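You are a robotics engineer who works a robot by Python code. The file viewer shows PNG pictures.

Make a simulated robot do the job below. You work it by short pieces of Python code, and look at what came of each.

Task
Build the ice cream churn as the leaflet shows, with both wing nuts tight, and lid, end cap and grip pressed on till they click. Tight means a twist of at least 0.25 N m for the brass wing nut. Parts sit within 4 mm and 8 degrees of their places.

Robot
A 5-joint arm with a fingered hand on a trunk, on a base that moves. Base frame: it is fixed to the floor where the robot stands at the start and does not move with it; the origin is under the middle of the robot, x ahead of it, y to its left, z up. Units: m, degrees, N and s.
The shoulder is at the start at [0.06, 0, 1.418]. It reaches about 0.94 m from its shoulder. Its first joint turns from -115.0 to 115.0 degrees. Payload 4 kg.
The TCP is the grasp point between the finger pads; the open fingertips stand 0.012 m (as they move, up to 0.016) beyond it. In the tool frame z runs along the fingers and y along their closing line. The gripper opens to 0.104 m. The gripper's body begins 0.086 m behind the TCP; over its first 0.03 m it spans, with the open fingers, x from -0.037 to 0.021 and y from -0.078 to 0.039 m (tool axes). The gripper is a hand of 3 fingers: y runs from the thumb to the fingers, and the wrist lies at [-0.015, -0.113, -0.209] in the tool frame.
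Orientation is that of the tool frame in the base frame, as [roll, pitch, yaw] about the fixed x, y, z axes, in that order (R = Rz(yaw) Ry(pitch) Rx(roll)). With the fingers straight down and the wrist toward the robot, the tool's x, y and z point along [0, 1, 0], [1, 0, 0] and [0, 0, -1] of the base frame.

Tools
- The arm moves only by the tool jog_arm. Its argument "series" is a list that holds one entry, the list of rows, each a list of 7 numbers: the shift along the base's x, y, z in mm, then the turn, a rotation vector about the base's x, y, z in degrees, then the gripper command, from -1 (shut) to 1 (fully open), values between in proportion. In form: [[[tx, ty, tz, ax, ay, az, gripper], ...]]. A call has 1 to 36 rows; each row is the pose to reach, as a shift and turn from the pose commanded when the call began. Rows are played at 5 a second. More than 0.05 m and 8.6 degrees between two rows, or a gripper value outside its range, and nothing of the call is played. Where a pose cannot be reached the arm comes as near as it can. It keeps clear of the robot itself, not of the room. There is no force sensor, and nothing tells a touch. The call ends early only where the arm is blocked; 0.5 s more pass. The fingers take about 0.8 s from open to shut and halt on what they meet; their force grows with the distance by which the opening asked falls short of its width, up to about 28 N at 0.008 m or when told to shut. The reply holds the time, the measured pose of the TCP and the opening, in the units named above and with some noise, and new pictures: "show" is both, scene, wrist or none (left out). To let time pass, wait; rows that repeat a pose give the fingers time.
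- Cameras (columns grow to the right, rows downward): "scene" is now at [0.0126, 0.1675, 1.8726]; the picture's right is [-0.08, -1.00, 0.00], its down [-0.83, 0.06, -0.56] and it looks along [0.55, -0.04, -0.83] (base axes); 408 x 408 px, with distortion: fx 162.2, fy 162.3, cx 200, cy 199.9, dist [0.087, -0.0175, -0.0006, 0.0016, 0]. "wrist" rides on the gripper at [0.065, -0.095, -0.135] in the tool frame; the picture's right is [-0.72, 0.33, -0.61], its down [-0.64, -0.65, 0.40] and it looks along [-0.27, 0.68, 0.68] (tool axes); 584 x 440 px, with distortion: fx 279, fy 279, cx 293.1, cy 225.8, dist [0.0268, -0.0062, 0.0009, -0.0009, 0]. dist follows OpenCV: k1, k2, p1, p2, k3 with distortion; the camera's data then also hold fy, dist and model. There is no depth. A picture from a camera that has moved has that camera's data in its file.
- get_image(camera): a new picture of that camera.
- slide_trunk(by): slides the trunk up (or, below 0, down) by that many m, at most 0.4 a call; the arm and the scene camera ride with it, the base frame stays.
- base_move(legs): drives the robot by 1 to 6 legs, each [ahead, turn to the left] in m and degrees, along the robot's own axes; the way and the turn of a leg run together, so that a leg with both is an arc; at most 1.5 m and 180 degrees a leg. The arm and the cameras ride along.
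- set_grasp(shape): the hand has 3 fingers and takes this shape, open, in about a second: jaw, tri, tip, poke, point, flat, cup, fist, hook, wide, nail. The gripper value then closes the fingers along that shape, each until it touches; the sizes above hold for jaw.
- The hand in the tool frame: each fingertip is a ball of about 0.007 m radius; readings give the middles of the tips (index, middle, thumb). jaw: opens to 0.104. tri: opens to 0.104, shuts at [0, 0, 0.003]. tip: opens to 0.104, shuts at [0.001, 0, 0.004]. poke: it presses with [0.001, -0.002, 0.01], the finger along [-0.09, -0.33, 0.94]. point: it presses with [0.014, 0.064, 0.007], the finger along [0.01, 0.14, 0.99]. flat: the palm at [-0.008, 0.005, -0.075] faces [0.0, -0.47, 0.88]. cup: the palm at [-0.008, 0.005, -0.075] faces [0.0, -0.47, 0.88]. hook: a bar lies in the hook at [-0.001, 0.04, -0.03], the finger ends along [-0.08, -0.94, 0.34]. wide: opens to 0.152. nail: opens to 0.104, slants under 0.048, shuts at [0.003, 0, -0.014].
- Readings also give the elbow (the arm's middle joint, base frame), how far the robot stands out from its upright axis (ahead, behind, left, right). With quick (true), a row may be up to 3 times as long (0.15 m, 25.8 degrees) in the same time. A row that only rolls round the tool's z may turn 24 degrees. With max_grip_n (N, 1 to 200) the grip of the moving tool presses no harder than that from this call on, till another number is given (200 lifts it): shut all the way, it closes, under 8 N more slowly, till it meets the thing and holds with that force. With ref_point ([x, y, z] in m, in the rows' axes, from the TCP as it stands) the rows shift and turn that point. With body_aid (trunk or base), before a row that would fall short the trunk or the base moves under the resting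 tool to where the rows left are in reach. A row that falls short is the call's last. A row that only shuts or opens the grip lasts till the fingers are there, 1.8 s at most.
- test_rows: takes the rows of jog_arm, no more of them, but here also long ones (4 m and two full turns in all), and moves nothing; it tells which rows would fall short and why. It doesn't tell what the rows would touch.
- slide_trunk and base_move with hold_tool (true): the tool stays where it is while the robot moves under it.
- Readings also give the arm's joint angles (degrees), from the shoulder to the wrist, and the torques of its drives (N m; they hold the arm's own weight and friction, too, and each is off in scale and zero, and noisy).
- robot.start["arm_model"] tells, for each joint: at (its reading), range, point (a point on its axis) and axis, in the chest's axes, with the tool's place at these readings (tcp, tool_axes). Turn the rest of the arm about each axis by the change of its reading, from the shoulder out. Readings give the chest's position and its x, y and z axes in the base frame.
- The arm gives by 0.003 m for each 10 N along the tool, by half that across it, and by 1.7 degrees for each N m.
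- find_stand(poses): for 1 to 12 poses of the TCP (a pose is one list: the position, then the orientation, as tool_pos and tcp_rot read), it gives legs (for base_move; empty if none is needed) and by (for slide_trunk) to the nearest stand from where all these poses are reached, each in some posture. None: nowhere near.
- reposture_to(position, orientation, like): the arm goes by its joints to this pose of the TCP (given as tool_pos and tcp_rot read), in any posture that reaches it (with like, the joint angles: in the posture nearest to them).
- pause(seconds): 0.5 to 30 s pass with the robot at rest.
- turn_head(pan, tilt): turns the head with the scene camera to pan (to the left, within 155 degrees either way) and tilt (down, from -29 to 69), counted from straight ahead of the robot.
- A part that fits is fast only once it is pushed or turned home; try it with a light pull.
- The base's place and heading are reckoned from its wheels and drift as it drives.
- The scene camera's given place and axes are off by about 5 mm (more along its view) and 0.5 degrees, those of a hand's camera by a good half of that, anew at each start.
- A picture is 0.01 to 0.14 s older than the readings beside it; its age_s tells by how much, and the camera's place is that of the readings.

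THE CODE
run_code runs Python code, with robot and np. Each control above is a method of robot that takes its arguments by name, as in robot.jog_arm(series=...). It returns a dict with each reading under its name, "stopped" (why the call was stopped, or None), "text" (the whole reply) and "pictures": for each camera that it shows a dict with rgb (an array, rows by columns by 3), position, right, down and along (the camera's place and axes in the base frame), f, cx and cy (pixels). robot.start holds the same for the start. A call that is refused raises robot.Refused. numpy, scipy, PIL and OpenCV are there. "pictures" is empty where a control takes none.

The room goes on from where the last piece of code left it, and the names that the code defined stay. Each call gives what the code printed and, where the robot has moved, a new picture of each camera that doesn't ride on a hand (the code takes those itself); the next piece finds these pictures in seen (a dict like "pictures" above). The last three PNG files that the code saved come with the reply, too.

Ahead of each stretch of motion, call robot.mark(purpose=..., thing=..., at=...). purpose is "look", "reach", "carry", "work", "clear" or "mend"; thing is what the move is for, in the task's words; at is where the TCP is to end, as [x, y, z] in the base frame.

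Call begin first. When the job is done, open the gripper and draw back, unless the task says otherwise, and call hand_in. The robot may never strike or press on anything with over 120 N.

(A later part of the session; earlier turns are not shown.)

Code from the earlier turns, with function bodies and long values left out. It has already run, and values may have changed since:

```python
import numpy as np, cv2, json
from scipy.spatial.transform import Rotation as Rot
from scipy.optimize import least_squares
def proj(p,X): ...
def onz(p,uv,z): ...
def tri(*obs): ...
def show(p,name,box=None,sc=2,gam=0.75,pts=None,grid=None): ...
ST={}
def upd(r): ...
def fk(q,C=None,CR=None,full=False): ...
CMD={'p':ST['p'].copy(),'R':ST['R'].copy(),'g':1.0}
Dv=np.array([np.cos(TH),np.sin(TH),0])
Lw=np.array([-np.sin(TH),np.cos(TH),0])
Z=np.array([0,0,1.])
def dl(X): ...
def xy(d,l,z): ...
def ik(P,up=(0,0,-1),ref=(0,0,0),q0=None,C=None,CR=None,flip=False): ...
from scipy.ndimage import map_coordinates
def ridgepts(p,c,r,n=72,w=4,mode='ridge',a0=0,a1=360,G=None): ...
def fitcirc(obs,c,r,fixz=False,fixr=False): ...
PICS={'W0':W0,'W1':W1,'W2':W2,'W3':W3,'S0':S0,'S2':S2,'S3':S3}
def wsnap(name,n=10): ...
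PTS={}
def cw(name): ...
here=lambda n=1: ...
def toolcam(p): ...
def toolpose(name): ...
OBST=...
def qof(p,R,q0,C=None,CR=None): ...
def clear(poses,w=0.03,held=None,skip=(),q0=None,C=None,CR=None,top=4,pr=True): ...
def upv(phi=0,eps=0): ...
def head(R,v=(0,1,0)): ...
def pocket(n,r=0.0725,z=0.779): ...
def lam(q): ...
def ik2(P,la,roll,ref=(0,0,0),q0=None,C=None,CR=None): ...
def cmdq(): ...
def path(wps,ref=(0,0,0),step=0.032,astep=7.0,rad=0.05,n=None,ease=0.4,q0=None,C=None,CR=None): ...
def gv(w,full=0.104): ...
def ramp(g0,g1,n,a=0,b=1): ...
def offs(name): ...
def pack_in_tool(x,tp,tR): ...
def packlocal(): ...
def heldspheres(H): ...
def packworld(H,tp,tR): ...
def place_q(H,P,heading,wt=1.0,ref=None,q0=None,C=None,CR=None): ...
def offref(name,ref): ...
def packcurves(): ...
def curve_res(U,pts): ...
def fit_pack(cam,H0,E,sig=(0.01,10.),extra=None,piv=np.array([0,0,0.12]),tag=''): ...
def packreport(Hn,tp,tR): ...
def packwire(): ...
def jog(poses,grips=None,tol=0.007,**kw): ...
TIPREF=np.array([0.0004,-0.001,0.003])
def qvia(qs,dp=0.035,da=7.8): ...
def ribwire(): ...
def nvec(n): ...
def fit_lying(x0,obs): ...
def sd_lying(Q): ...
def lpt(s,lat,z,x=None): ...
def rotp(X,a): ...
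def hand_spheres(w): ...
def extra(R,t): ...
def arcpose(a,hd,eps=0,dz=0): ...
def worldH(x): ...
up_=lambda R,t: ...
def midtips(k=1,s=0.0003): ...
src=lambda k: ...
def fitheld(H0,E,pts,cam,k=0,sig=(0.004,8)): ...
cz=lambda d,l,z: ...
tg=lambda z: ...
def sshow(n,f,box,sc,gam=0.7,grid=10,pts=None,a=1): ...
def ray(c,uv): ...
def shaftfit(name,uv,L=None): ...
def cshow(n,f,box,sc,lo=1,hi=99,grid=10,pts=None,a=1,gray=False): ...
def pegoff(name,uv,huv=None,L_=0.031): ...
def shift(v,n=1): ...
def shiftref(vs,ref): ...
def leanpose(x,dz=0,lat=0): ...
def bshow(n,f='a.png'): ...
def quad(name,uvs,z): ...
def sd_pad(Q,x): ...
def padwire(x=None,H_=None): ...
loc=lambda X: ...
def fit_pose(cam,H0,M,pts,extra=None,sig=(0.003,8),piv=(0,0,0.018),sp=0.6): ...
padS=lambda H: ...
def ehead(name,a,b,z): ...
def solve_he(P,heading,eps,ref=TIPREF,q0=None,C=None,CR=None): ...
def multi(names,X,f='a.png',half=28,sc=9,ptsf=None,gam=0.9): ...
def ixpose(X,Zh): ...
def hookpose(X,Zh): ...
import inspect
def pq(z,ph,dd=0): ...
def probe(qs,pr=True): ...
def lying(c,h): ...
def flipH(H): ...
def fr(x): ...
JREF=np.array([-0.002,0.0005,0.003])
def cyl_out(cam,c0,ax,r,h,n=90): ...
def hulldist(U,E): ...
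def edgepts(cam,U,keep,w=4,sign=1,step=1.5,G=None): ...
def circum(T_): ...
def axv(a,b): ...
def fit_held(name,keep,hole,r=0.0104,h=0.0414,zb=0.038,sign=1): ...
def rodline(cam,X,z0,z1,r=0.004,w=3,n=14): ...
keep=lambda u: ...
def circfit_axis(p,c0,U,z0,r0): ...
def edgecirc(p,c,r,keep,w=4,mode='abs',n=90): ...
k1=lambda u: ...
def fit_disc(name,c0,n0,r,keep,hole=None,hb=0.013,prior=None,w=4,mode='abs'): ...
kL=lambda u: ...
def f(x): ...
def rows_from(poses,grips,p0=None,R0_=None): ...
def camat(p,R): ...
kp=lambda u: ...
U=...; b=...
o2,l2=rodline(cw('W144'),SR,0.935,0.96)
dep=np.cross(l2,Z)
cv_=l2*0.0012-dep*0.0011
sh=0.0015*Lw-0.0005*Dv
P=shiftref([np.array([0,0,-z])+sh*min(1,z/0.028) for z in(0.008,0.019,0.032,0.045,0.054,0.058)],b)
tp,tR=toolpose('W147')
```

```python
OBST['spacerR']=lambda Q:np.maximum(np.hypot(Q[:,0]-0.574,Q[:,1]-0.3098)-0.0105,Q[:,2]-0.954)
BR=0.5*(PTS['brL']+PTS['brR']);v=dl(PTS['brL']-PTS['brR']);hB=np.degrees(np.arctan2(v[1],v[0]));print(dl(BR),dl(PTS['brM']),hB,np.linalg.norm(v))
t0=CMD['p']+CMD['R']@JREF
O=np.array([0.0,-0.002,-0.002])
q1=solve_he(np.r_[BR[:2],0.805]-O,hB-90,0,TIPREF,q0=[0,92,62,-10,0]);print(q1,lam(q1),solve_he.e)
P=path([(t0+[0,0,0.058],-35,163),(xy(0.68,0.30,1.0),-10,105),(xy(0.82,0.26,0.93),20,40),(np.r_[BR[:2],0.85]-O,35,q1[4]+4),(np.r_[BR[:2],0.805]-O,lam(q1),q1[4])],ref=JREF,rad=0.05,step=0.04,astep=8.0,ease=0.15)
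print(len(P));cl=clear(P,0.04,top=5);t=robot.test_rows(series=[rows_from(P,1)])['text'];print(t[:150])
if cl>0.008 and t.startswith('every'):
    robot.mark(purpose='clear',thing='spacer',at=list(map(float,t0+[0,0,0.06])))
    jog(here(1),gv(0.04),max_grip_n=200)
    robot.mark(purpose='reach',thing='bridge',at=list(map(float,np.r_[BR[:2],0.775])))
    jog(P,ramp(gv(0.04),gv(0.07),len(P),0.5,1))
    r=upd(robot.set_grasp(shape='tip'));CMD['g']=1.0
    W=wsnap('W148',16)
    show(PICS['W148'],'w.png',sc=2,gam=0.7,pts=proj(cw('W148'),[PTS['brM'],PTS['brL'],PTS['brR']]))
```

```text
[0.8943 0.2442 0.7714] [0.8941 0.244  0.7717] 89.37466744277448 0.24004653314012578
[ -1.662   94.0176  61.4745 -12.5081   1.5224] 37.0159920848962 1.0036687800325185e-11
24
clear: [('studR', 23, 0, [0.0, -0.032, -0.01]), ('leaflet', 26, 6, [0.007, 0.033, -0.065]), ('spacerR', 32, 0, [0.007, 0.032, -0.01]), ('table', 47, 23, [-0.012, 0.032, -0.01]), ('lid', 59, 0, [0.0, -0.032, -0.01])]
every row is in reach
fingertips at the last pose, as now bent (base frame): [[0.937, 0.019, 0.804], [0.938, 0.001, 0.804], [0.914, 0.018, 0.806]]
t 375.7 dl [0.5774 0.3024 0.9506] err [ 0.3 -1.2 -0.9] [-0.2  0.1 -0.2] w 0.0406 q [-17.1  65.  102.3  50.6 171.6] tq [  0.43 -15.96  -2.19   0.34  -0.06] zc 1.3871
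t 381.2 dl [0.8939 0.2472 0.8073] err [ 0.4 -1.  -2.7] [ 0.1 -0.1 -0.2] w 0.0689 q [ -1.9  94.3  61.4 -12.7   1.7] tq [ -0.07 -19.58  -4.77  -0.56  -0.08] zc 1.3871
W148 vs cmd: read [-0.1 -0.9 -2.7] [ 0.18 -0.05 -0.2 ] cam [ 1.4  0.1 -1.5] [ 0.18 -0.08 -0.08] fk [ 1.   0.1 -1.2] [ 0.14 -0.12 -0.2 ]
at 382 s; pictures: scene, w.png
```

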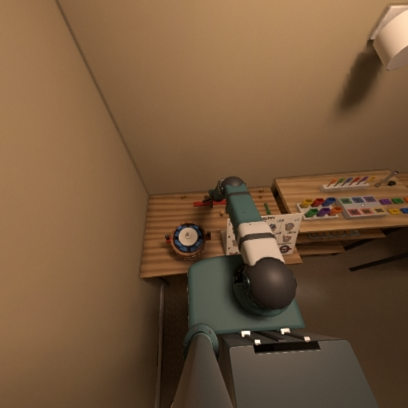

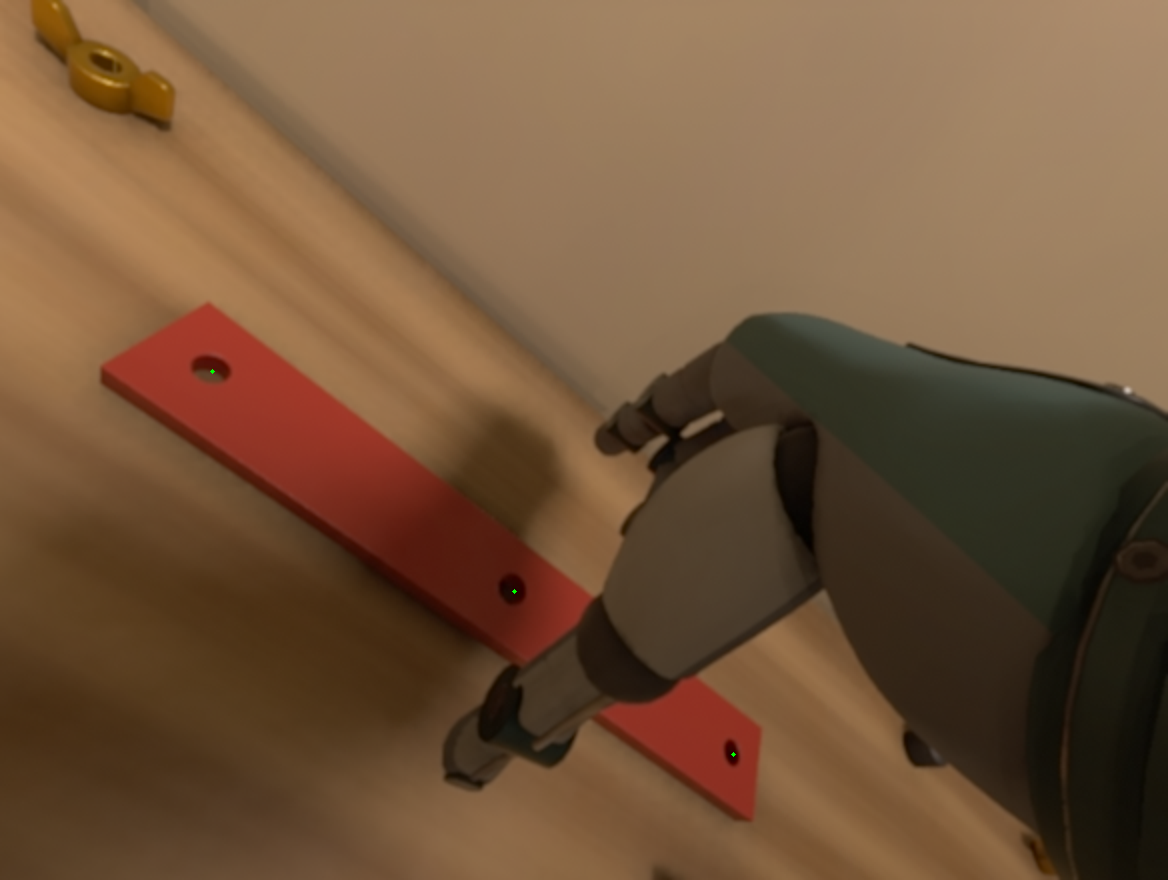

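```python
cshow('W148','a.png',(40,140,135,215),11,lo=0.5,hi=99.5,grid=5)
cshow('W148','b.png',(5,0,100,75),11,lo=0.5,hi=99.5,grid=5)
cshow('W148','c.png',(235,265,400,420),7,lo=0.5,hi=99.5,grid=10)
```

```text
at 382 s; pictures: a.png, b.png, c.png
```

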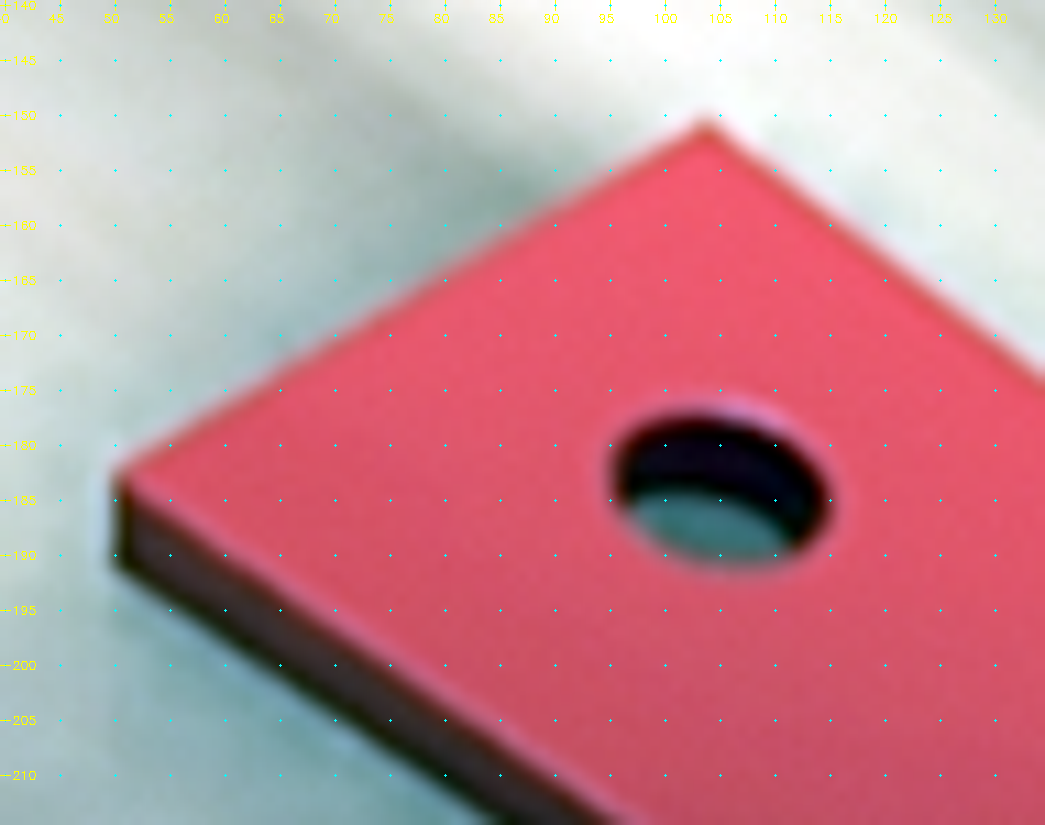

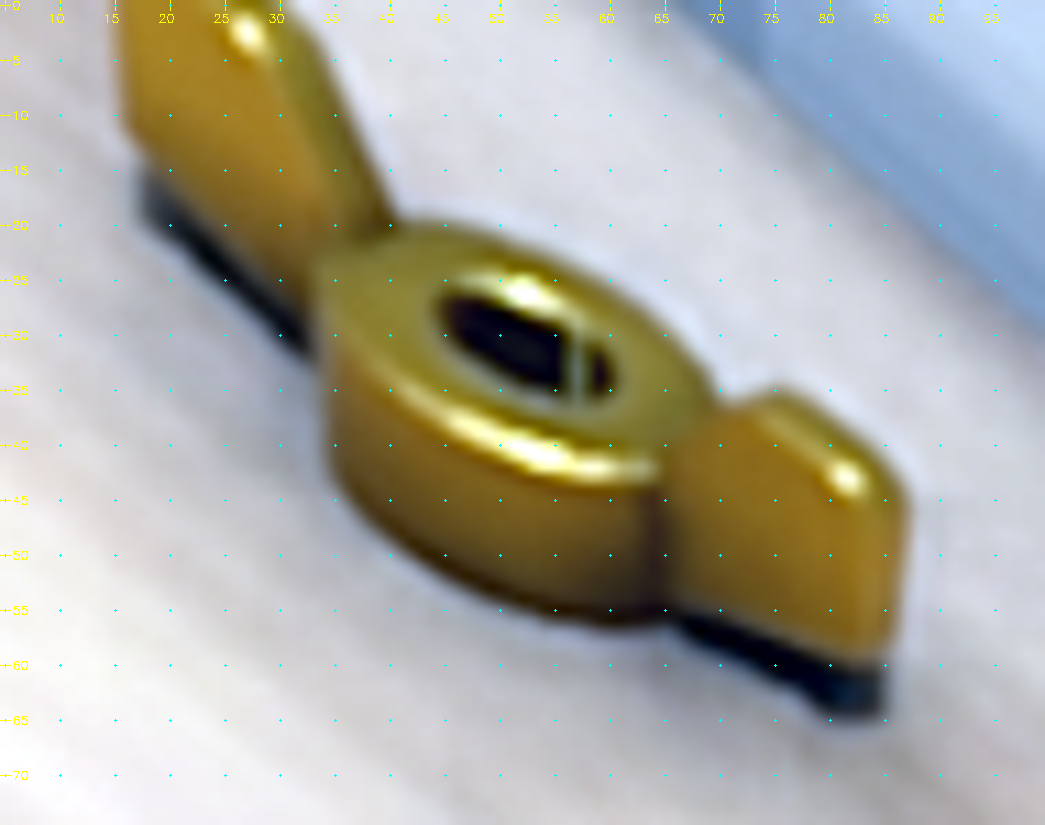

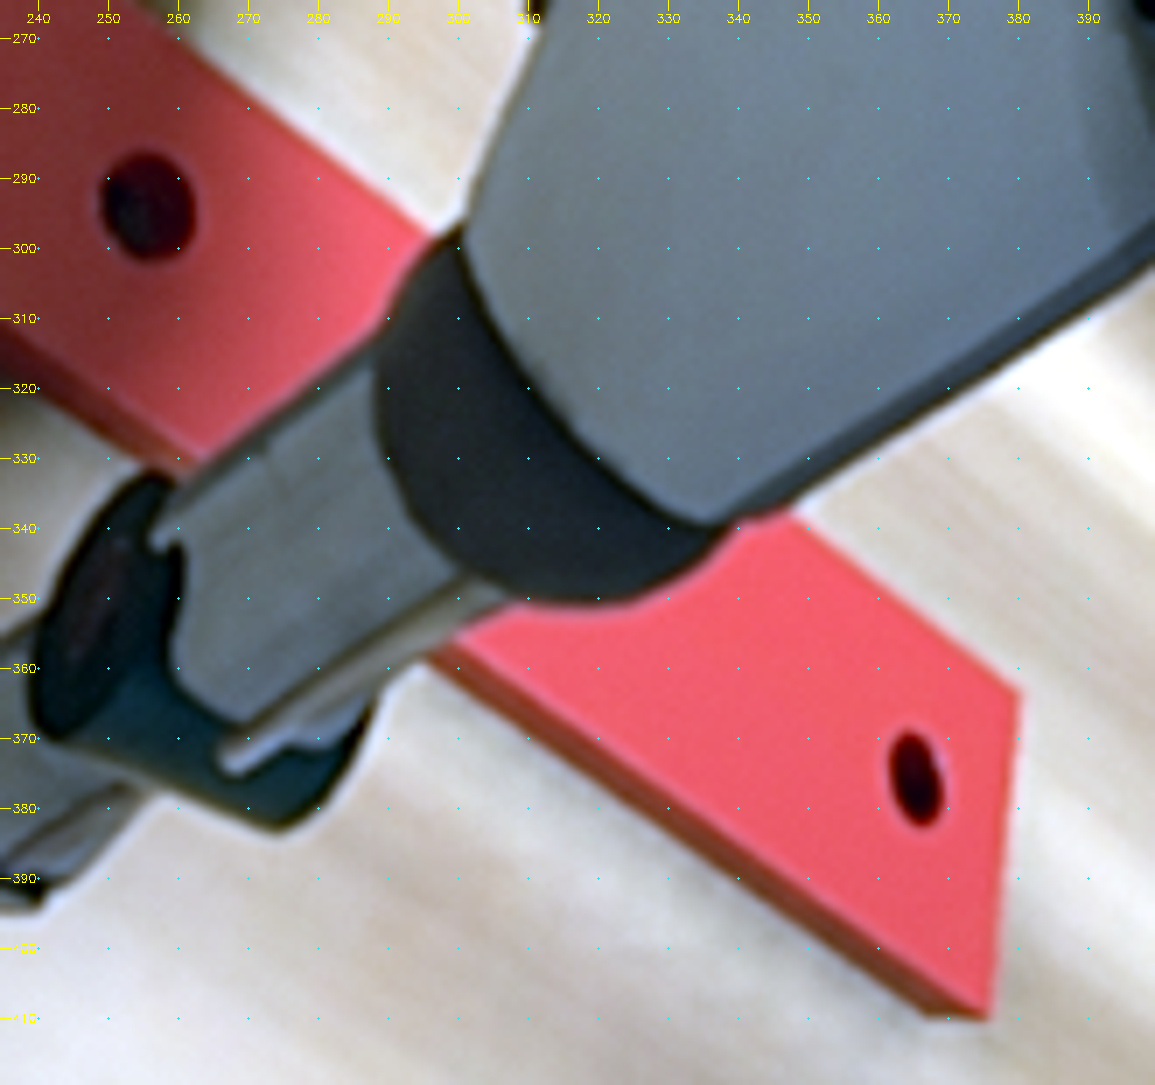

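```python
p=cw('W148')
def BMf(w,L,t): return dict(hL=(0.12,0,0),hM=(0,0,0),hR=(-0.12,0,0),fL=(L,-w,0),nL=(L,w,0),nLb=(L,w,-t),fR=(-L,-w,0),nR=(-L,w,0),nRb=(-L,w,-t))
ob_=dict(hL=(105.1,184.3),hM=(255.7,294.1),hR=(365.5,376.1),fL=(103.8,149.8),nL=(49.7,182.7),nLb=(49.8,191.3),fR=(380.8,363.3),nR=(376.3,410.3),nRb=(367,410))
def f(x):
    M=BMf(*x[4:]);H_=worldH(x[:4]);return (proj(p,np.array([M[k] for k in ob_])@H_[0].T+H_[1])-np.array(list(ob_.values()))).ravel()
s=least_squares(f,[0.894,0.244,89.4,0.7714,0.018,0.137,0.007],x_scale=[1e-3,1e-3,1,1e-3,1e-3,1e-3,1e-3]);print(s.x.round(4),s.fun.round(1));xB=s.x;BM={k:np.array(v,float) for k,v in BMf(*xB[4:]).items()}
for k in('hL','hM'):
    c=onz(p,ob_[k],xB[3]);U=ridgepts(p,c,0.0055,36,w=3,mode='up');print(k,fitcirc([(p,U)],c,0.0055,fixz=True)[1]*2e3)
X_,r_=tri((p,(52.3,30.5)),(cw('W117'),(372,131.8)));print('nut',dl(X_),r_)
c=onz(p,(52.3,30.5),0.7735)
print('ring',circfit_axis(p,c,[(45,19.3),(55,22),(65,29),(69,35),(34,23),(35,30),(45,38.5),(58,43)],0.7735,0.011),'base',circfit_axis(p,c,[(34.5,42),(40,49),(50,54.5),(62,56.5)],0.765,0.011))
def onplane(p,uv,c,hd):
    o,dv=ray(p,uv);n=nvec(hd+90);X=o+dv*((c-o)@n)/(dv@n);return round((X-c)@nvec(hd),4),round(X[2],4)
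print(ehead('W148',(17.5,16),(83,63),0.765))
for uv in((87.3,45),(85,59),(76,34.5),(66,55),(15.5,10),(30,0),(70,37)): print(uv,onplane(p,uv,c,89))
```

```text
[ 0.8946  0.245  89.3271  0.7714  0.0188  0.1367  0.0095] [ 0.1 -0.2  0.3  0.2  0.  -0.3  0.2  0.6  0.  -0.2 -0.4 -0.1  0.   0.2 -0.1  0.  -0.1 -0. ]
hL 9.770546359076864
hM 11.437842772889573
nut [0.9648 0.46   0.774 ] [0.0002 0.0002]
ring (array([0.7729, 0.0097]), array([ 0.1,  0.6, -0.1, -0.6, -0.6, -0. ,  0.4,  0.1])) base (array([0.7613, 0.0091]), array([-0. ,  0.1,  0. , -0.1]))
(np.float64(96.9), np.float64(41.5))
(87.3, 45) (np.float64(-0.0238), np.float64(0.7848))
(85, 59) (np.float64(-0.0234), np.float64(0.773))
(76, 34.5) (np.float64(-0.0158), np.float64(0.7853))
(66, 55) (np.float64(-0.0101), np.float64(0.7634))
(15.5, 10) (np.float64(0.0251), np.float64(0.7656))
(30, 0) (np.float64(0.0148), np.float64(0.7817))
(70, 37) (np.float64(-0.012), np.float64(0.7798))
at 382 s; pictures: none, as the robot has not moved
```

```python
ZB=0.762
REF=np.array([0.0002,-0.0005,0.0035])
O=offref('W148',REF);O[2]=-0.0018;print(O)
g=xy(xB[0],xB[1],0.7695)
qg=solve_he(g-O,xB[2]-90+0.1,0.6,REF,q0=cmdq());print(qg)
P=path([(g-O+[0,0,0.02],lam(qg),qg[4]),(g-O,lam(qg),qg[4])],ref=REF,n=5,rad=0.008,ease=0.7)
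jog(P,ramp(1.0,gv(0.05),5,0,0.6));print(ST['fingertips'])
W=wsnap('W149',10);tp,tR=toolpose('W149');t=dl(np.array(ST['fingertips'])@tR.T+tp);print(t[[0,2]])
cshow('W149','a.png',(200,200,350,350),6,lo=0.5,hi=99.5)
```

```text
[ 0.0014  0.0001 -0.0018]
[ -1.5516 101.112   52.225   -9.7505   1.3183]
t 383.6 dl [0.8941 0.2422 0.7732] err [-0.3 -2.1 -1.6] [-0.  -0.1 -0. ] w 0.04 q [ -1.5 101.5  51.6  -9.5   1.4] tq [  0.64 -18.97  -5.04  -0.63  -0.07] zc 1.3871
[[0.0007, 0.0244, 0.0045], [-0.0091, -0.0037, -0.0495], [-0.0004, -0.0261, 0.0025]]
W149 vs cmd: read [-0.3 -2.1 -1.6] [-0.   -0.1  -0.02] cam [ 1.5 -0.7  0.1] [ 0.03 -0.02 -0.05] fk [ 0.4 -0.6 -1.4] [ 0.05  0.   -0.12]
[[0.9199 0.2445 0.7702]
 [0.8694 0.2439 0.7727]]
at 384 s; pictures: scene, a.png
```

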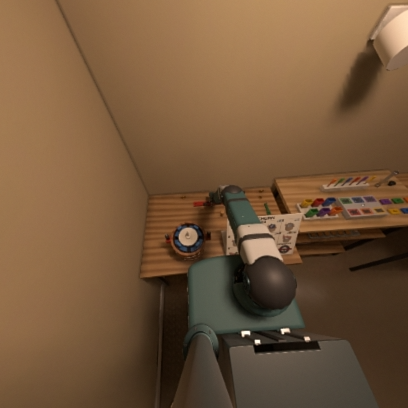

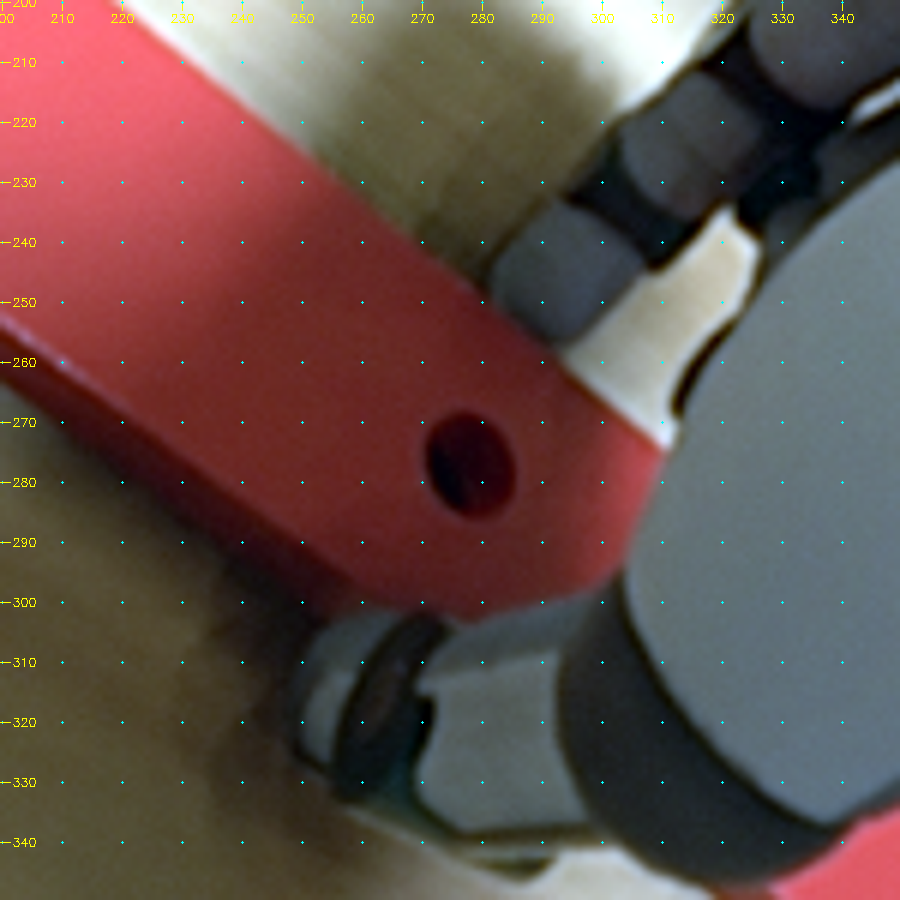

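```python
def holec(name,uv,rad=9):
    "centre of a hole's top rim in the picture, by an ellipse fit on the red channel"
    im=PICS[name]['rgb'].astype(float);G=im[...,0]-0.5*im[...,1];c=np.array(uv,float)
    for it in range(2):
        E=[]
        for a in np.linspace(0,2*np.pi,40,endpoint=False):
            n=np.array([np.cos(a),np.sin(a)]);s=np.arange(1.5,rad+5,0.1);pr=map_coordinates(G,(c[::-1,None]+n[::-1,None]*s),order=3,mode='nearest',prefilter=False);g=np.gradient(pr);i=np.argmax(g);E.append(c+n*s[i])
        E=np.array(E,np.float32);(cx,cy),(a,b_),an=cv2.fitEllipse(E);c=np.array([cx,cy])
    return c,(round(a,1),round(b_,1))
def fit_bar(name,H0,which=('hL','hM','hR'),extra_pts=None,sig=(0.004,5)):
    tc=toolcam(PICS[name]);pts={}
    for k in which:
        u0=proj(tc,H0[0]@BM[k]+H0[1]);c,ax=holec(name,u0,11);pts[k]=c;print(k,u0.round(1),c.round(1),ax)
    if extra_pts: pts.update(extra_pts)
    return fit_pose(tc,H0,BM,pts,piv=(0,0,0),sig=sig,sp=0.35)
tp,tR=toolpose('W149');Hw=worldH(xB[:4]);H0=(tR.T@Hw[0],tR.T@(Hw[1]-tp))
HB=fit_bar('W149',H0,sig=(0.003,0.3));print(HB[1].round(4),HB[0].round(3))
print(proj(toolcam(PICS['W149']),np.array(ST['fingertips'])[[0,2]]))
show(PICS['W149'],'w.png',sc=2,gam=0.7,pts=proj(toolcam(PICS['W149']),np.array(list(BM.values()))@HB[0].T+HB[1]))
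```

```text
hL [105.1 145.7] [105.  143.8] (14.9, 24.1)
hM [276.9 278.4] [277.8 277.1] (14.0, 17.5)
hR [395.6 371.5] [397.1 370.9] (6.9, 14.8)
fit [ 0.4  0.2 -1.3] [ 0.  -0.1 -0. ] sd [0.2 0.2 0.2] [0.3 0.1 0.1] rms 0.2
[ 0.0013 -0.0007  0.0023] [[ 1.     0.     0.016]
 [ 0.    -1.    -0.01 ]
 [ 0.016  0.01  -1.   ]]
[[289.1211 250.7368]
 [264.0437 313.6566]]
at 384 s; pictures: w.png
```

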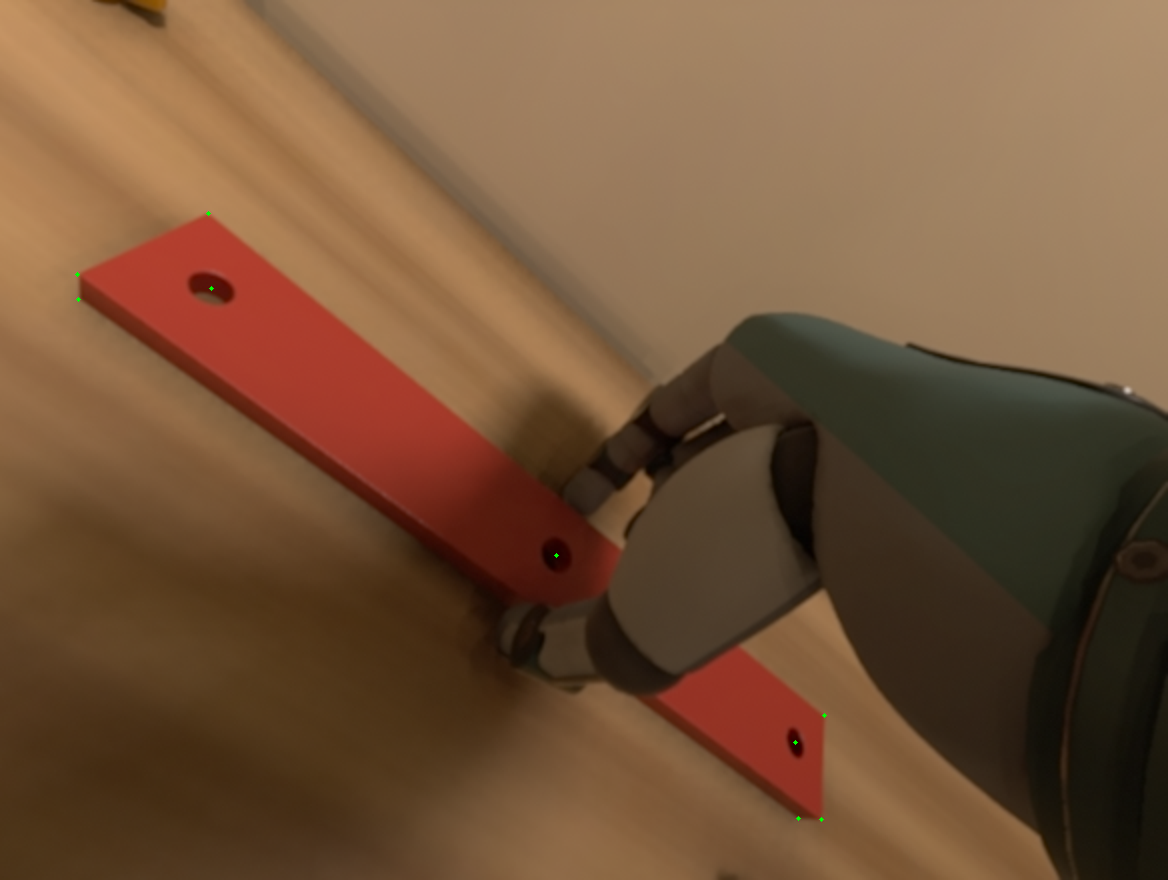

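```python
c=CMD['p']+CMD['R']@REF+0.0012*nvec(89)-[0,0,0.003]
qg=solve_he(c,xB[2]-90+0.1,-1.2,REF,q0=cmdq())
jog([fk(qg)],gv(0.05));print(ST['fingertips'])
jog(here(1),-1.0,max_grip_n=7);print(ST['fingertips'])
W=wsnap('W150',12)
HB=fit_bar('W150',(HB[0],HB[1]-[0.0012,0,0.003]),extra_pts=None,sig=(0.003,1));print(HB[1].round(4),HB[0].round(3))
cshow('W150','a.png',(200,200,350,350),6,lo=0.5,hi=99.5)
```

```text
t 384.4 dl [0.895  0.2451 0.7721] err [ 1.1 -0.7  0.3] [ 0.2  0.3 -0. ] w 0.051 q [ -1.6 101.8  52.1 -11.8   1.4] tq [ -0.55 -16.52  -4.08  -0.3   -0.05] zc 1.3881
[[-0.0001, 0.0325, 0.0044], [-0.0086, -0.0034, -0.0475], [-0.0014, -0.0341, 0.0027]]
t 386.1 dl [0.8942 0.2447 0.7723] err [ 0.2 -0.9  0.5] [ 0.2  0.4 -0. ] w 0.0334 q [ -1.7 101.8  52.2 -11.7   1.5] tq [  0.58 -17.13  -4.27  -0.58  -0.06] zc 1.388
[[0.001, 0.0201, 0.0042], [-0.0098, -0.004, -0.0535], [-0.0014, -0.0287, 0.0029]]
W150 vs cmd: read [ 0.2 -0.9  0.5] [ 0.21  0.36 -0.04] cam [ 0.2 -0.3  0.5] [0.02 0.29 0.01] fk [-0.   0.1  0.9] [0.15 0.45 0.  ]
hL [108.2 142. ] [100.1 149.7] (15.3, 25.1)
hM [281.9 277. ] [278.1 283.4] (14.9, 18.3)
hR [401.7 371.4] [399.3 376.7] (7.1, 15.1)
fit [-0.3 -4.3  2.1] [ 0.  -0.1 -0.4] sd [0.2 0.2 0.2] [1.  0.2 0.1] rms 0.54
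[-0.0002 -0.0049  0.0013] [[ 1.    -0.007  0.017]
 [-0.006 -1.    -0.01 ]
 [ 0.017  0.01  -1.   ]]
at 386 s; pictures: scene, a.png
```

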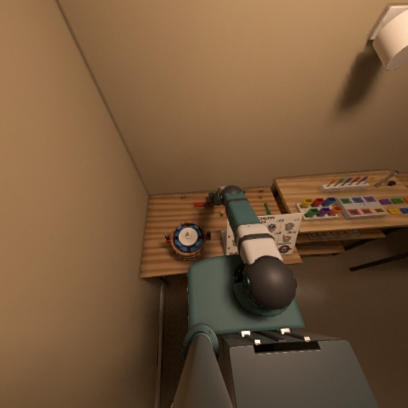

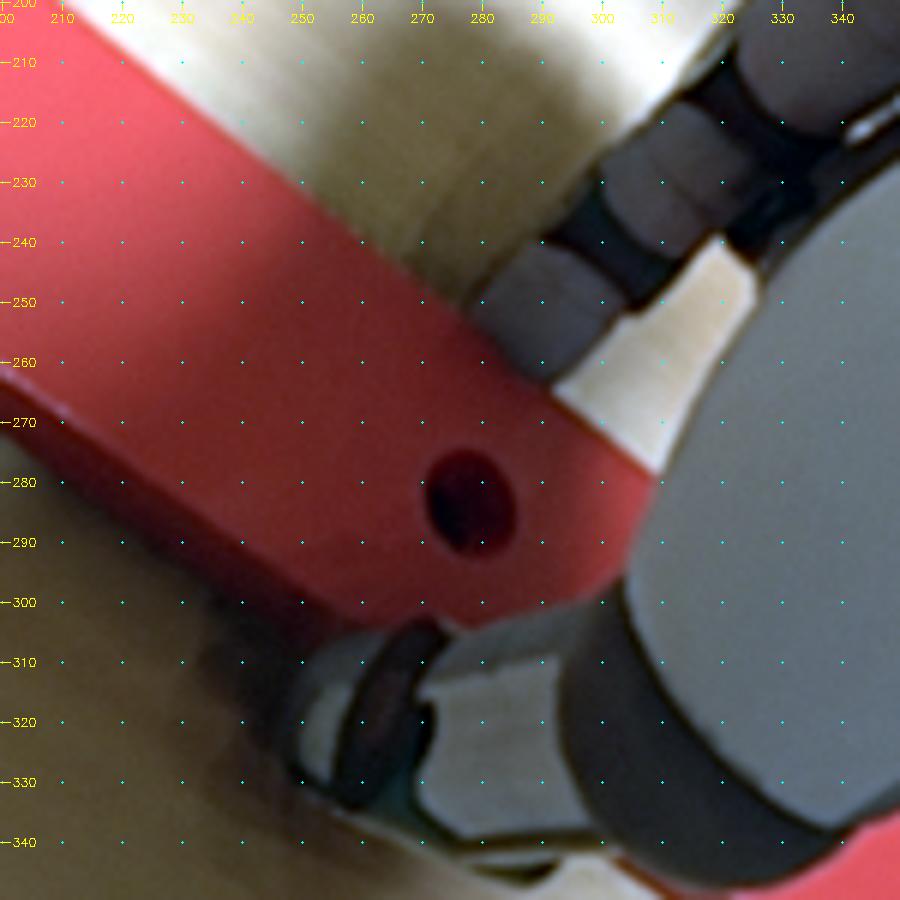

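```python
robot.mark(purpose='carry',thing='bridge',at=list(map(float,xy(0.5755,0.4295,0.96))))
P=shiftref([[0,0,0.003],[0,0,0.006],[0,0,0.0085]],REF)
jog(P,-1.0);print(ST['fingertips'])
W=wsnap('W151',12)
HB=fit_bar('W151',HB,sig=(0.003,3));print(HB[1].round(4),HB[0].round(3))
tp,tR=toolpose('W151');print(dl(np.array([BM[k] for k in('hL','hM','hR')])@(tR@HB[0]).T+tp+tR@HB[1]))
cshow('W151','a.png',(200,200,350,350),6,lo=0.5,hi=99.5)
```

```text
t 387.1 dl [0.8938 0.2455 0.7771] err [ 0.   0.  -3.2] [0.1 0.2 0. ] w 0.0313 q [ -1.7 100.4  54.3 -12.8   1.5] tq [  0.5  -20.07  -6.1   -0.74  -0.04] zc 1.3871
[[0.0002, 0.0198, 0.0037], [-0.0083, -0.0025, -0.0586], [0.0005, -0.028, 0.0034]]
W151 vs cmd: read [ 0.   0.  -3.2] [0.14 0.17 0.04] cam [ 0.9 -2.  -1.7] [-0.11  0.04  0.01] fk [ 0.6 -0.9 -2.6] [ 0.04  0.12 -0.01]
hL [100.2 149.6] [103.7 146.2] (14.7, 24.9)
hM [277.9 283.5] [277.3 283.5] (14.1, 16.7)
hR [399.4 376.5] [395.3 378.5] (6.8, 15.1)
fit [-0.   0.4  1. ] [-0.   1.2  0.8] sd [0.2 0.2 0.2] [3.  0.2 0.1] rms 0.18
[-0.0002 -0.0046  0.0024] [[ 1.     0.007 -0.003]
 [ 0.007 -1.    -0.01 ]
 [-0.003  0.01  -1.   ]]
[[0.8926 0.3636 0.7782]
 [0.8906 0.2436 0.7762]
 [0.8887 0.1236 0.7741]]
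at 387 s; pictures: scene, a.png
```

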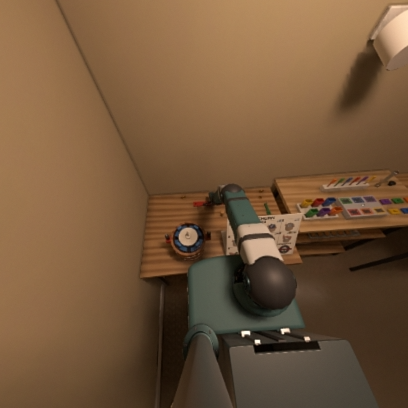

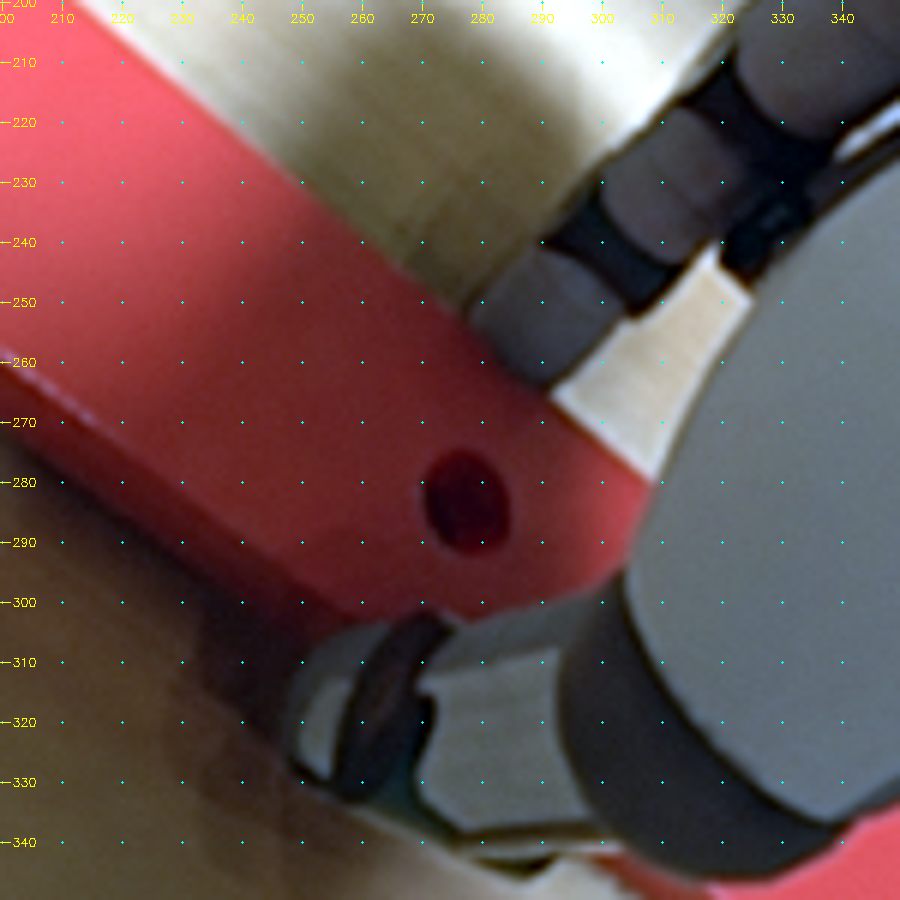

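```python
SLx=xy(0.5775,0.5494,0.9823);SRx=xy(0.5740,0.3096,0.9823);v=dl(SLx-SRx);hS=np.degrees(np.arctan2(v[1],v[0]));MID=0.5*(SLx+SRx);print(hS,dl(MID),np.linalg.norm(v))
REF=np.array([0.0003,-0.0041,0.0036])
qP=solve_he(MID+[0,0,0.025],hS-90+0.4,0,REF,q0=[-33,50,135,-50,37]);phP=np.degrees(np.arcsin(fk(qP)[1][2,0]));print(qP,lam(qP),phP,probe([qP]))
c=CMD['p']+CMD['R']@REF;cd=dl(c)
P=[];q=cmdq();n=12;ph0=np.degrees(np.arcsin(CMD['R'][2,0]));BS=[]
for i in range(1,n+1):
    s=i/n;s=0.5*s+0.5*(3*s*s-2*s**3);w=s**1.25
    q,e=ik(xy(cd[0]-0.038*w,cd[1]+0.155*s,cd[2]),upv(ph0+(phP+1.8-ph0)*w,0),REF,q0=q);assert e<1e-5;P.append(fk(q))
    h_=head(P[-1][1])+90;cc=dl(P[-1][0]+P[-1][1]@REF);BS.append([cc[:2]+a*np.array([np.cos(np.radians(h_)),np.sin(np.radians(h_))])+b_*np.array([np.sin(np.radians(h_)),-np.cos(np.radians(h_))]) for a in np.linspace(-0.137,0.137,29) for b_ in(-0.019,0.019)])
BS=np.array(BS).reshape(-1,2);Q=np.c_[BS,np.full(len(BS),0.77)]
print('block',OBST['block'](Q).min(),'grip',OBST['grip'](Q).min(),'nut',np.hypot(BS[:,0]-0.965,np.maximum(abs(BS[:,1]-0.46)-0.015,0)).min()-0.01,h_)
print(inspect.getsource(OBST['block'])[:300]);clear(P,0.035,skip=('table',))
```

```text
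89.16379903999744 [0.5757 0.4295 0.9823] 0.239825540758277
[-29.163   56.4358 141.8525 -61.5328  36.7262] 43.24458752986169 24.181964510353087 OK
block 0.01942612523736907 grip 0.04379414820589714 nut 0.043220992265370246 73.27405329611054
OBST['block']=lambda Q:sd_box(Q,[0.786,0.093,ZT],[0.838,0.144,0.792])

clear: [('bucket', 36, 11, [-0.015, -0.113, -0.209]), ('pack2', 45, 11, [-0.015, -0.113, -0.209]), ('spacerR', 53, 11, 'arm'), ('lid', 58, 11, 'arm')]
at 387 s; pictures: scene
```

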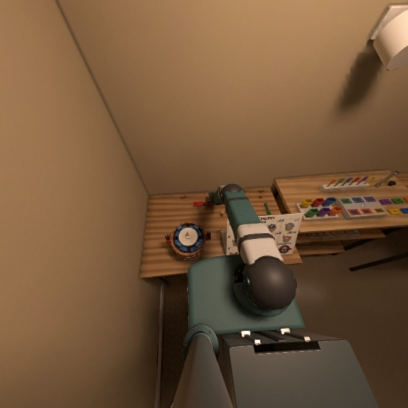

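```python
jog(P,-1.0);print(ST['fingertips'])
W=wsnap('W152',12)
Ry=lambda a:Rot.from_euler('y',a,degrees=True).as_matrix()
tp,tR=toolpose('W152');Hw=worldH([0,0,head(tR)+89.6,0]);H0=(tR.T@Hw[0]@Ry(-1.8),REF+tR.T@Z*0.0012)
show(PICS['W152'],'w.png',sc=2,gam=0.7,pts=proj(toolcam(PICS['W152']),np.array(list(BM.values()))@H0[0].T+H0[1]))
```

```text
t 389.9 dl [0.8557 0.3979 0.7802] err [ 0.5 -0.1  0.5] [-0.   0.1 -0.1] w 0.0263 q [-14.4 100.1  63.2 -27.4  39.1] tq [ -0.77 -17.65  -3.52  -0.49  -0.07] zc 1.3872
[[0.0011, 0.0153, 0.0025], [-0.0093, -0.0014, -0.0594], [-0.0012, -0.021, 0.0024]]
W152 vs cmd: read [ 0.5 -0.1  0.5] [-0.02  0.12 -0.13] cam [ 1.1 -0.6  0.5] [-0.03 -0.08 -0.14] fk [ 0.8 -1.4  0.9] [ 0.07  0.01 -0.2 ]
at 390 s; pictures: scene, w.png
```

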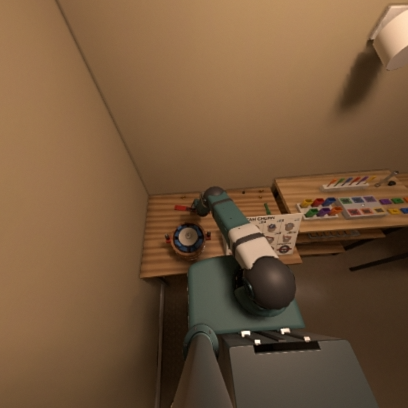

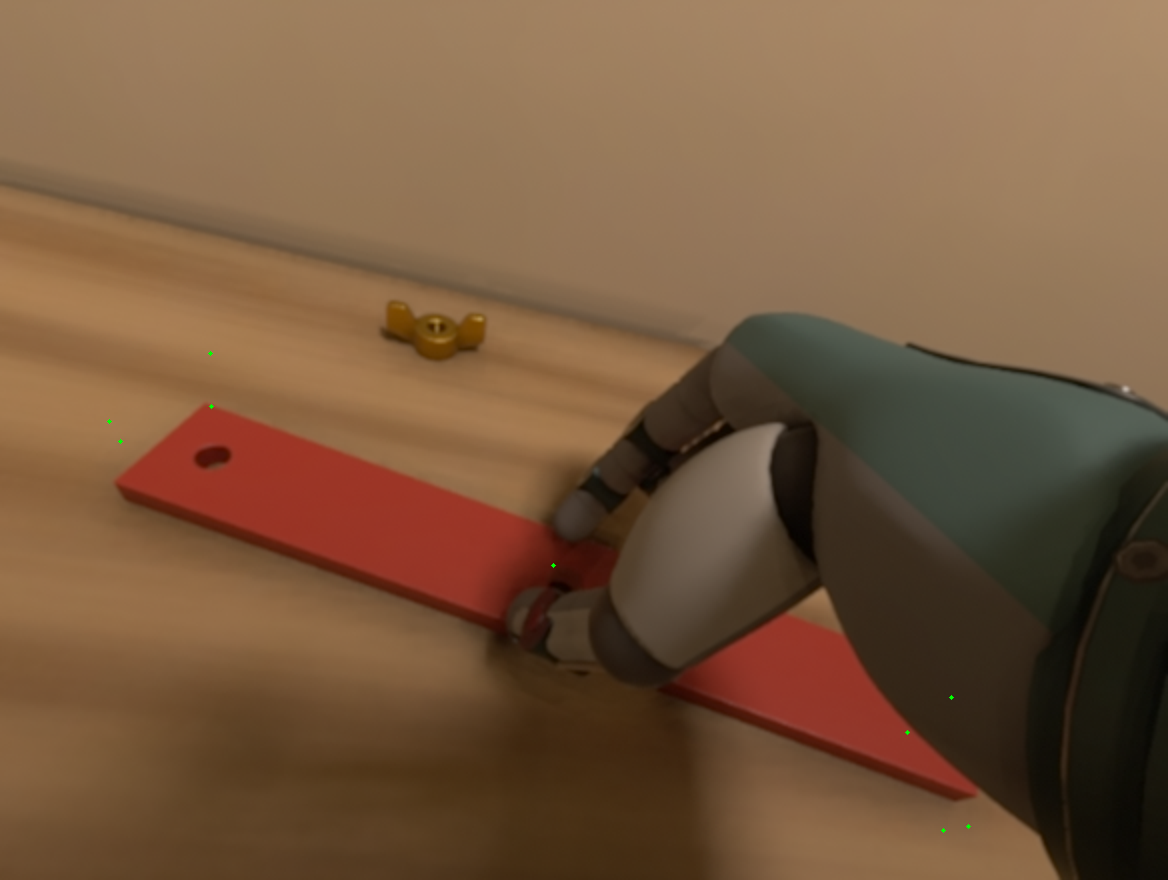

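```python
p=cw('W152');cshow('W152','a.png',(45,190,135,265),10,lo=0.5,hi=99.5,grid=5);cshow('W152','b.png',(420,340,510,415),10,lo=0.5,hi=99.5,grid=5)
cshow('W152','c.png',(180,140,255,190),14,lo=0.5,hi=99.5,grid=5)
hl,_=holec('W152',(106,228.5),11);print(hl)
ob_=dict(hL=hl,fL=(103,201.5),nL=(57.5,242),nR=(488.5,396.5),nRb=(478,399.5))
s=least_squares(lambda x:(proj(p,np.array([BM[k] for k in ob_])@worldH(x)[0].T+worldH(x)[1])-np.array(list(ob_.values()))).ravel(),[0.85,0.39,80,0.7714],x_scale=[1e-3,1e-3,1,1e-3]);print(s.x.round(4),s.fun.round(1));xB2=s.x
print(dl(np.array(ST['fingertips'])@tR.T+tp),head(tR))
```

```text
[105.8779 228.2011]
[ 0.8513  0.3944 77.6897  0.7708] [ 0.9  0.7 -0.3  0.1 -0.5 -0.7  0.4 -0.  -0.5  0. ]
[[0.8716 0.3952 0.7785]
 [0.8449 0.3652 0.8295]
 [0.8362 0.4037 0.7775]] -16.86284550476144
at 390 s; pictures: a.png, b.png, c.png
```

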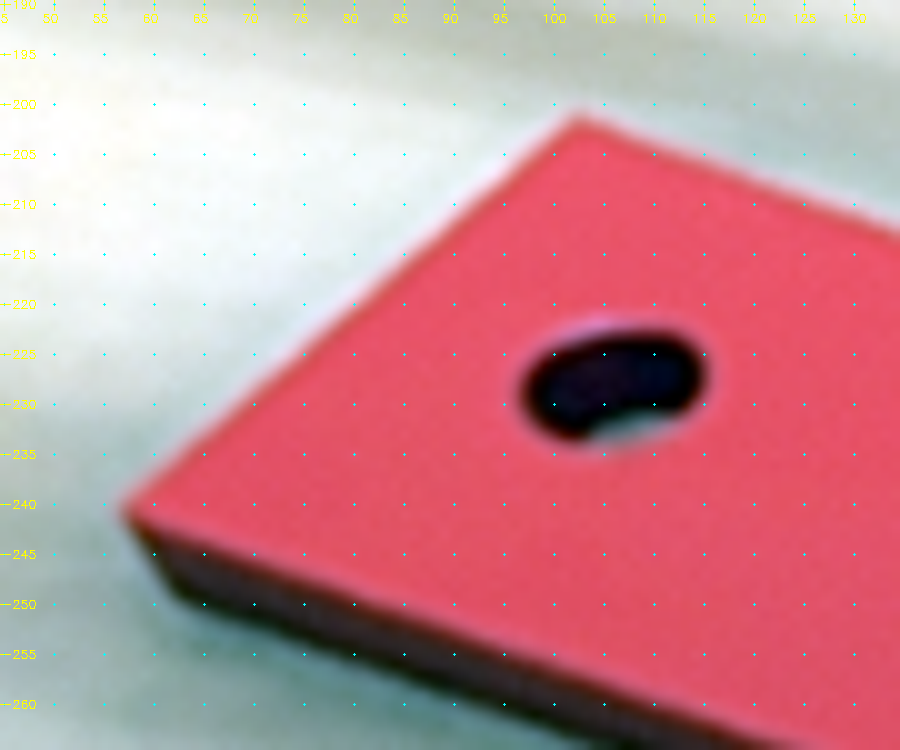

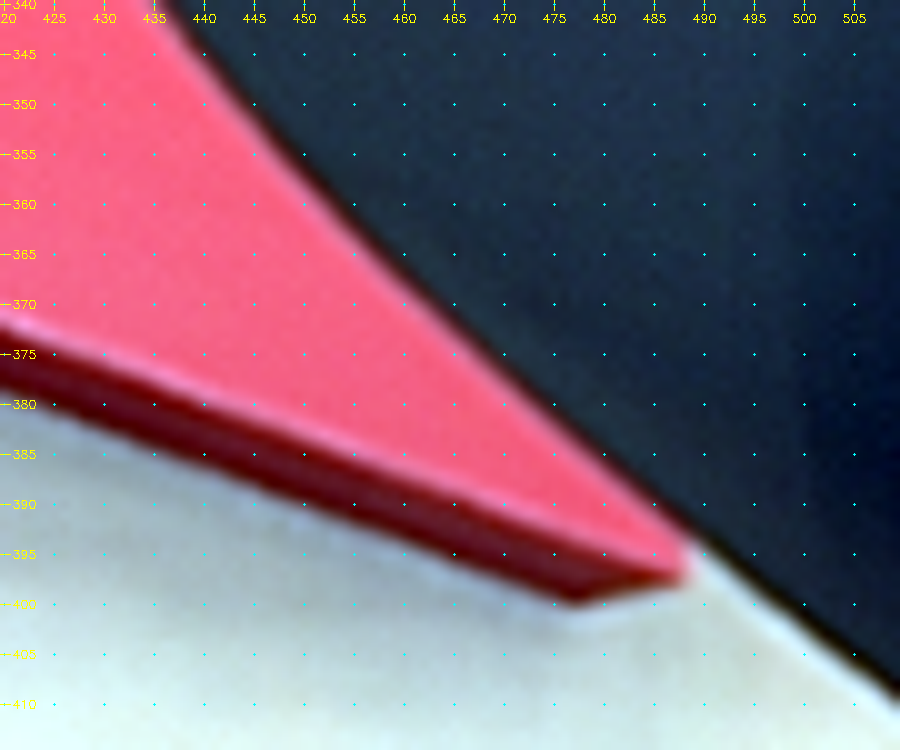

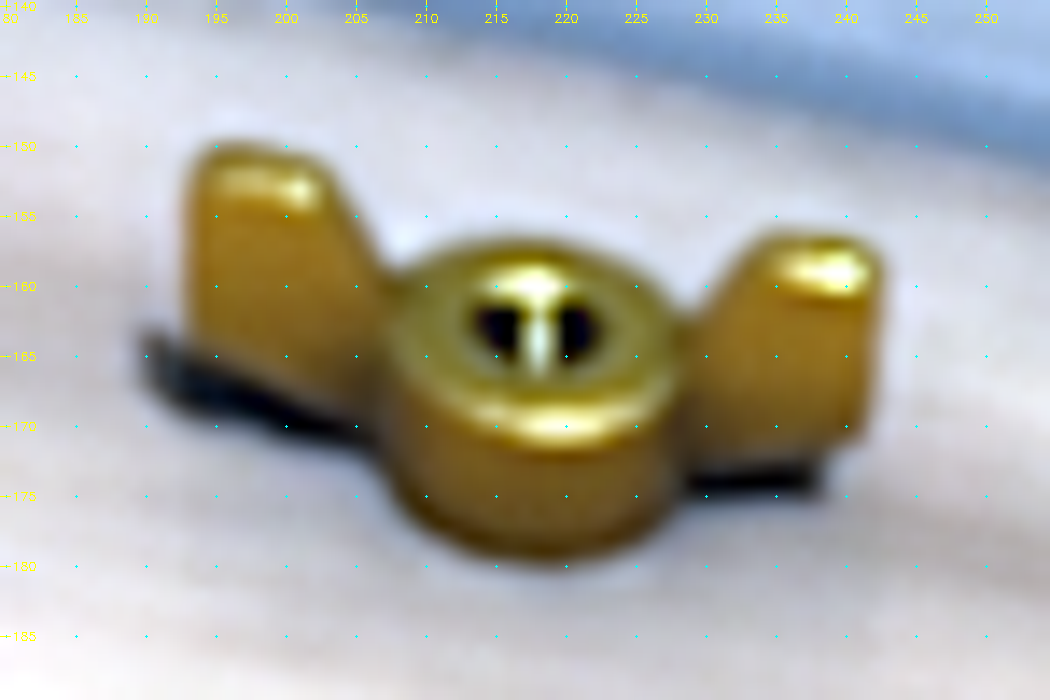

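```python
NREF=np.array([0.001,0.0,0.003])
robot.mark(purpose='mend',thing='bridge',at=list(map(float,xy(xB2[0],xB2[1],0.77))))
O=np.array([0.001,-0.001,-0.001])
qg=solve_he(xy(xB2[0],xB2[1],0.789)-O,xB2[2]-90,0,NREF,q0=cmdq());print(qg,np.degrees(np.arcsin(fk(qg)[1][2,0])))
P=shiftref([[0,0,0.005]],NREF)+[fk(qg)]
jog(P,gv(0.04),max_grip_n=200)
r=upd(robot.set_grasp(shape='nail'));CMD['g']=1.0;print(ST['fingertips'],ST['width'])
W=wsnap('W153',10)
jog(here(1),gv(0.048));print(ST['fingertips'],ST['width'])
W=wsnap('W154',16)
cshow('W153','a.png',(200,190,350,400),5,lo=0.5,hi=99.5)
cshow('W154','b.png',(220,200,340,370),7,lo=0.5,hi=99.5,pts=proj(toolcam(W),np.array(ST['fingertips'])))
```

```text
[-14.4149  96.4349  67.3741 -25.6891  32.816 ] 21.211921140899175
t 390.7 dl [0.8511 0.3925 0.7918] err [ 1.3 -1.  -0.6] [-0.   0.  -0.3] w 0.0363 q [-14.2  96.5  67.3 -25.7  33. ] tq [ -0.11 -17.9   -4.32  -0.59  -0.04] zc 1.3871
[[0.0, 0.0586, 0.0022], [-0.0084, -0.0036, -0.0474], [-0.0011, -0.0576, 0.002]] 0.0975
W153 vs cmd: read [ 1.3 -0.8 -0.8] [ 0.03  0.09 -0.35] cam [ 0.6 -2.  -0.5] [-0.02 -0.11 -0.22] fk [ 0.8 -0.9 -0.2] [ 0.12 -0.02 -0.24]
t 393.6 dl [0.8511 0.3927 0.7916] err [ 1.3 -0.8 -0.8] [ 0.   0.1 -0.4] w 0.0426 q [-14.3  96.5  67.2 -25.6  33. ] tq [  0.43 -18.27  -4.12  -0.64  -0.07] zc 1.3871
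[[0.0028, 0.024, -0.0133], [-0.0087, -0.0029, -0.0491], [-0.0004, -0.0264, -0.013]] 0.0426
W154 vs cmd: read [ 1.3 -0.8 -0.8] [ 0.03  0.09 -0.35] cam [ 0.7 -2.  -0.5] [-0.02 -0.12 -0.22] fk [ 0.8 -0.9 -0.2] [ 0.12 -0.02 -0.24]
at 394 s; pictures: scene, a.png, b.png
```

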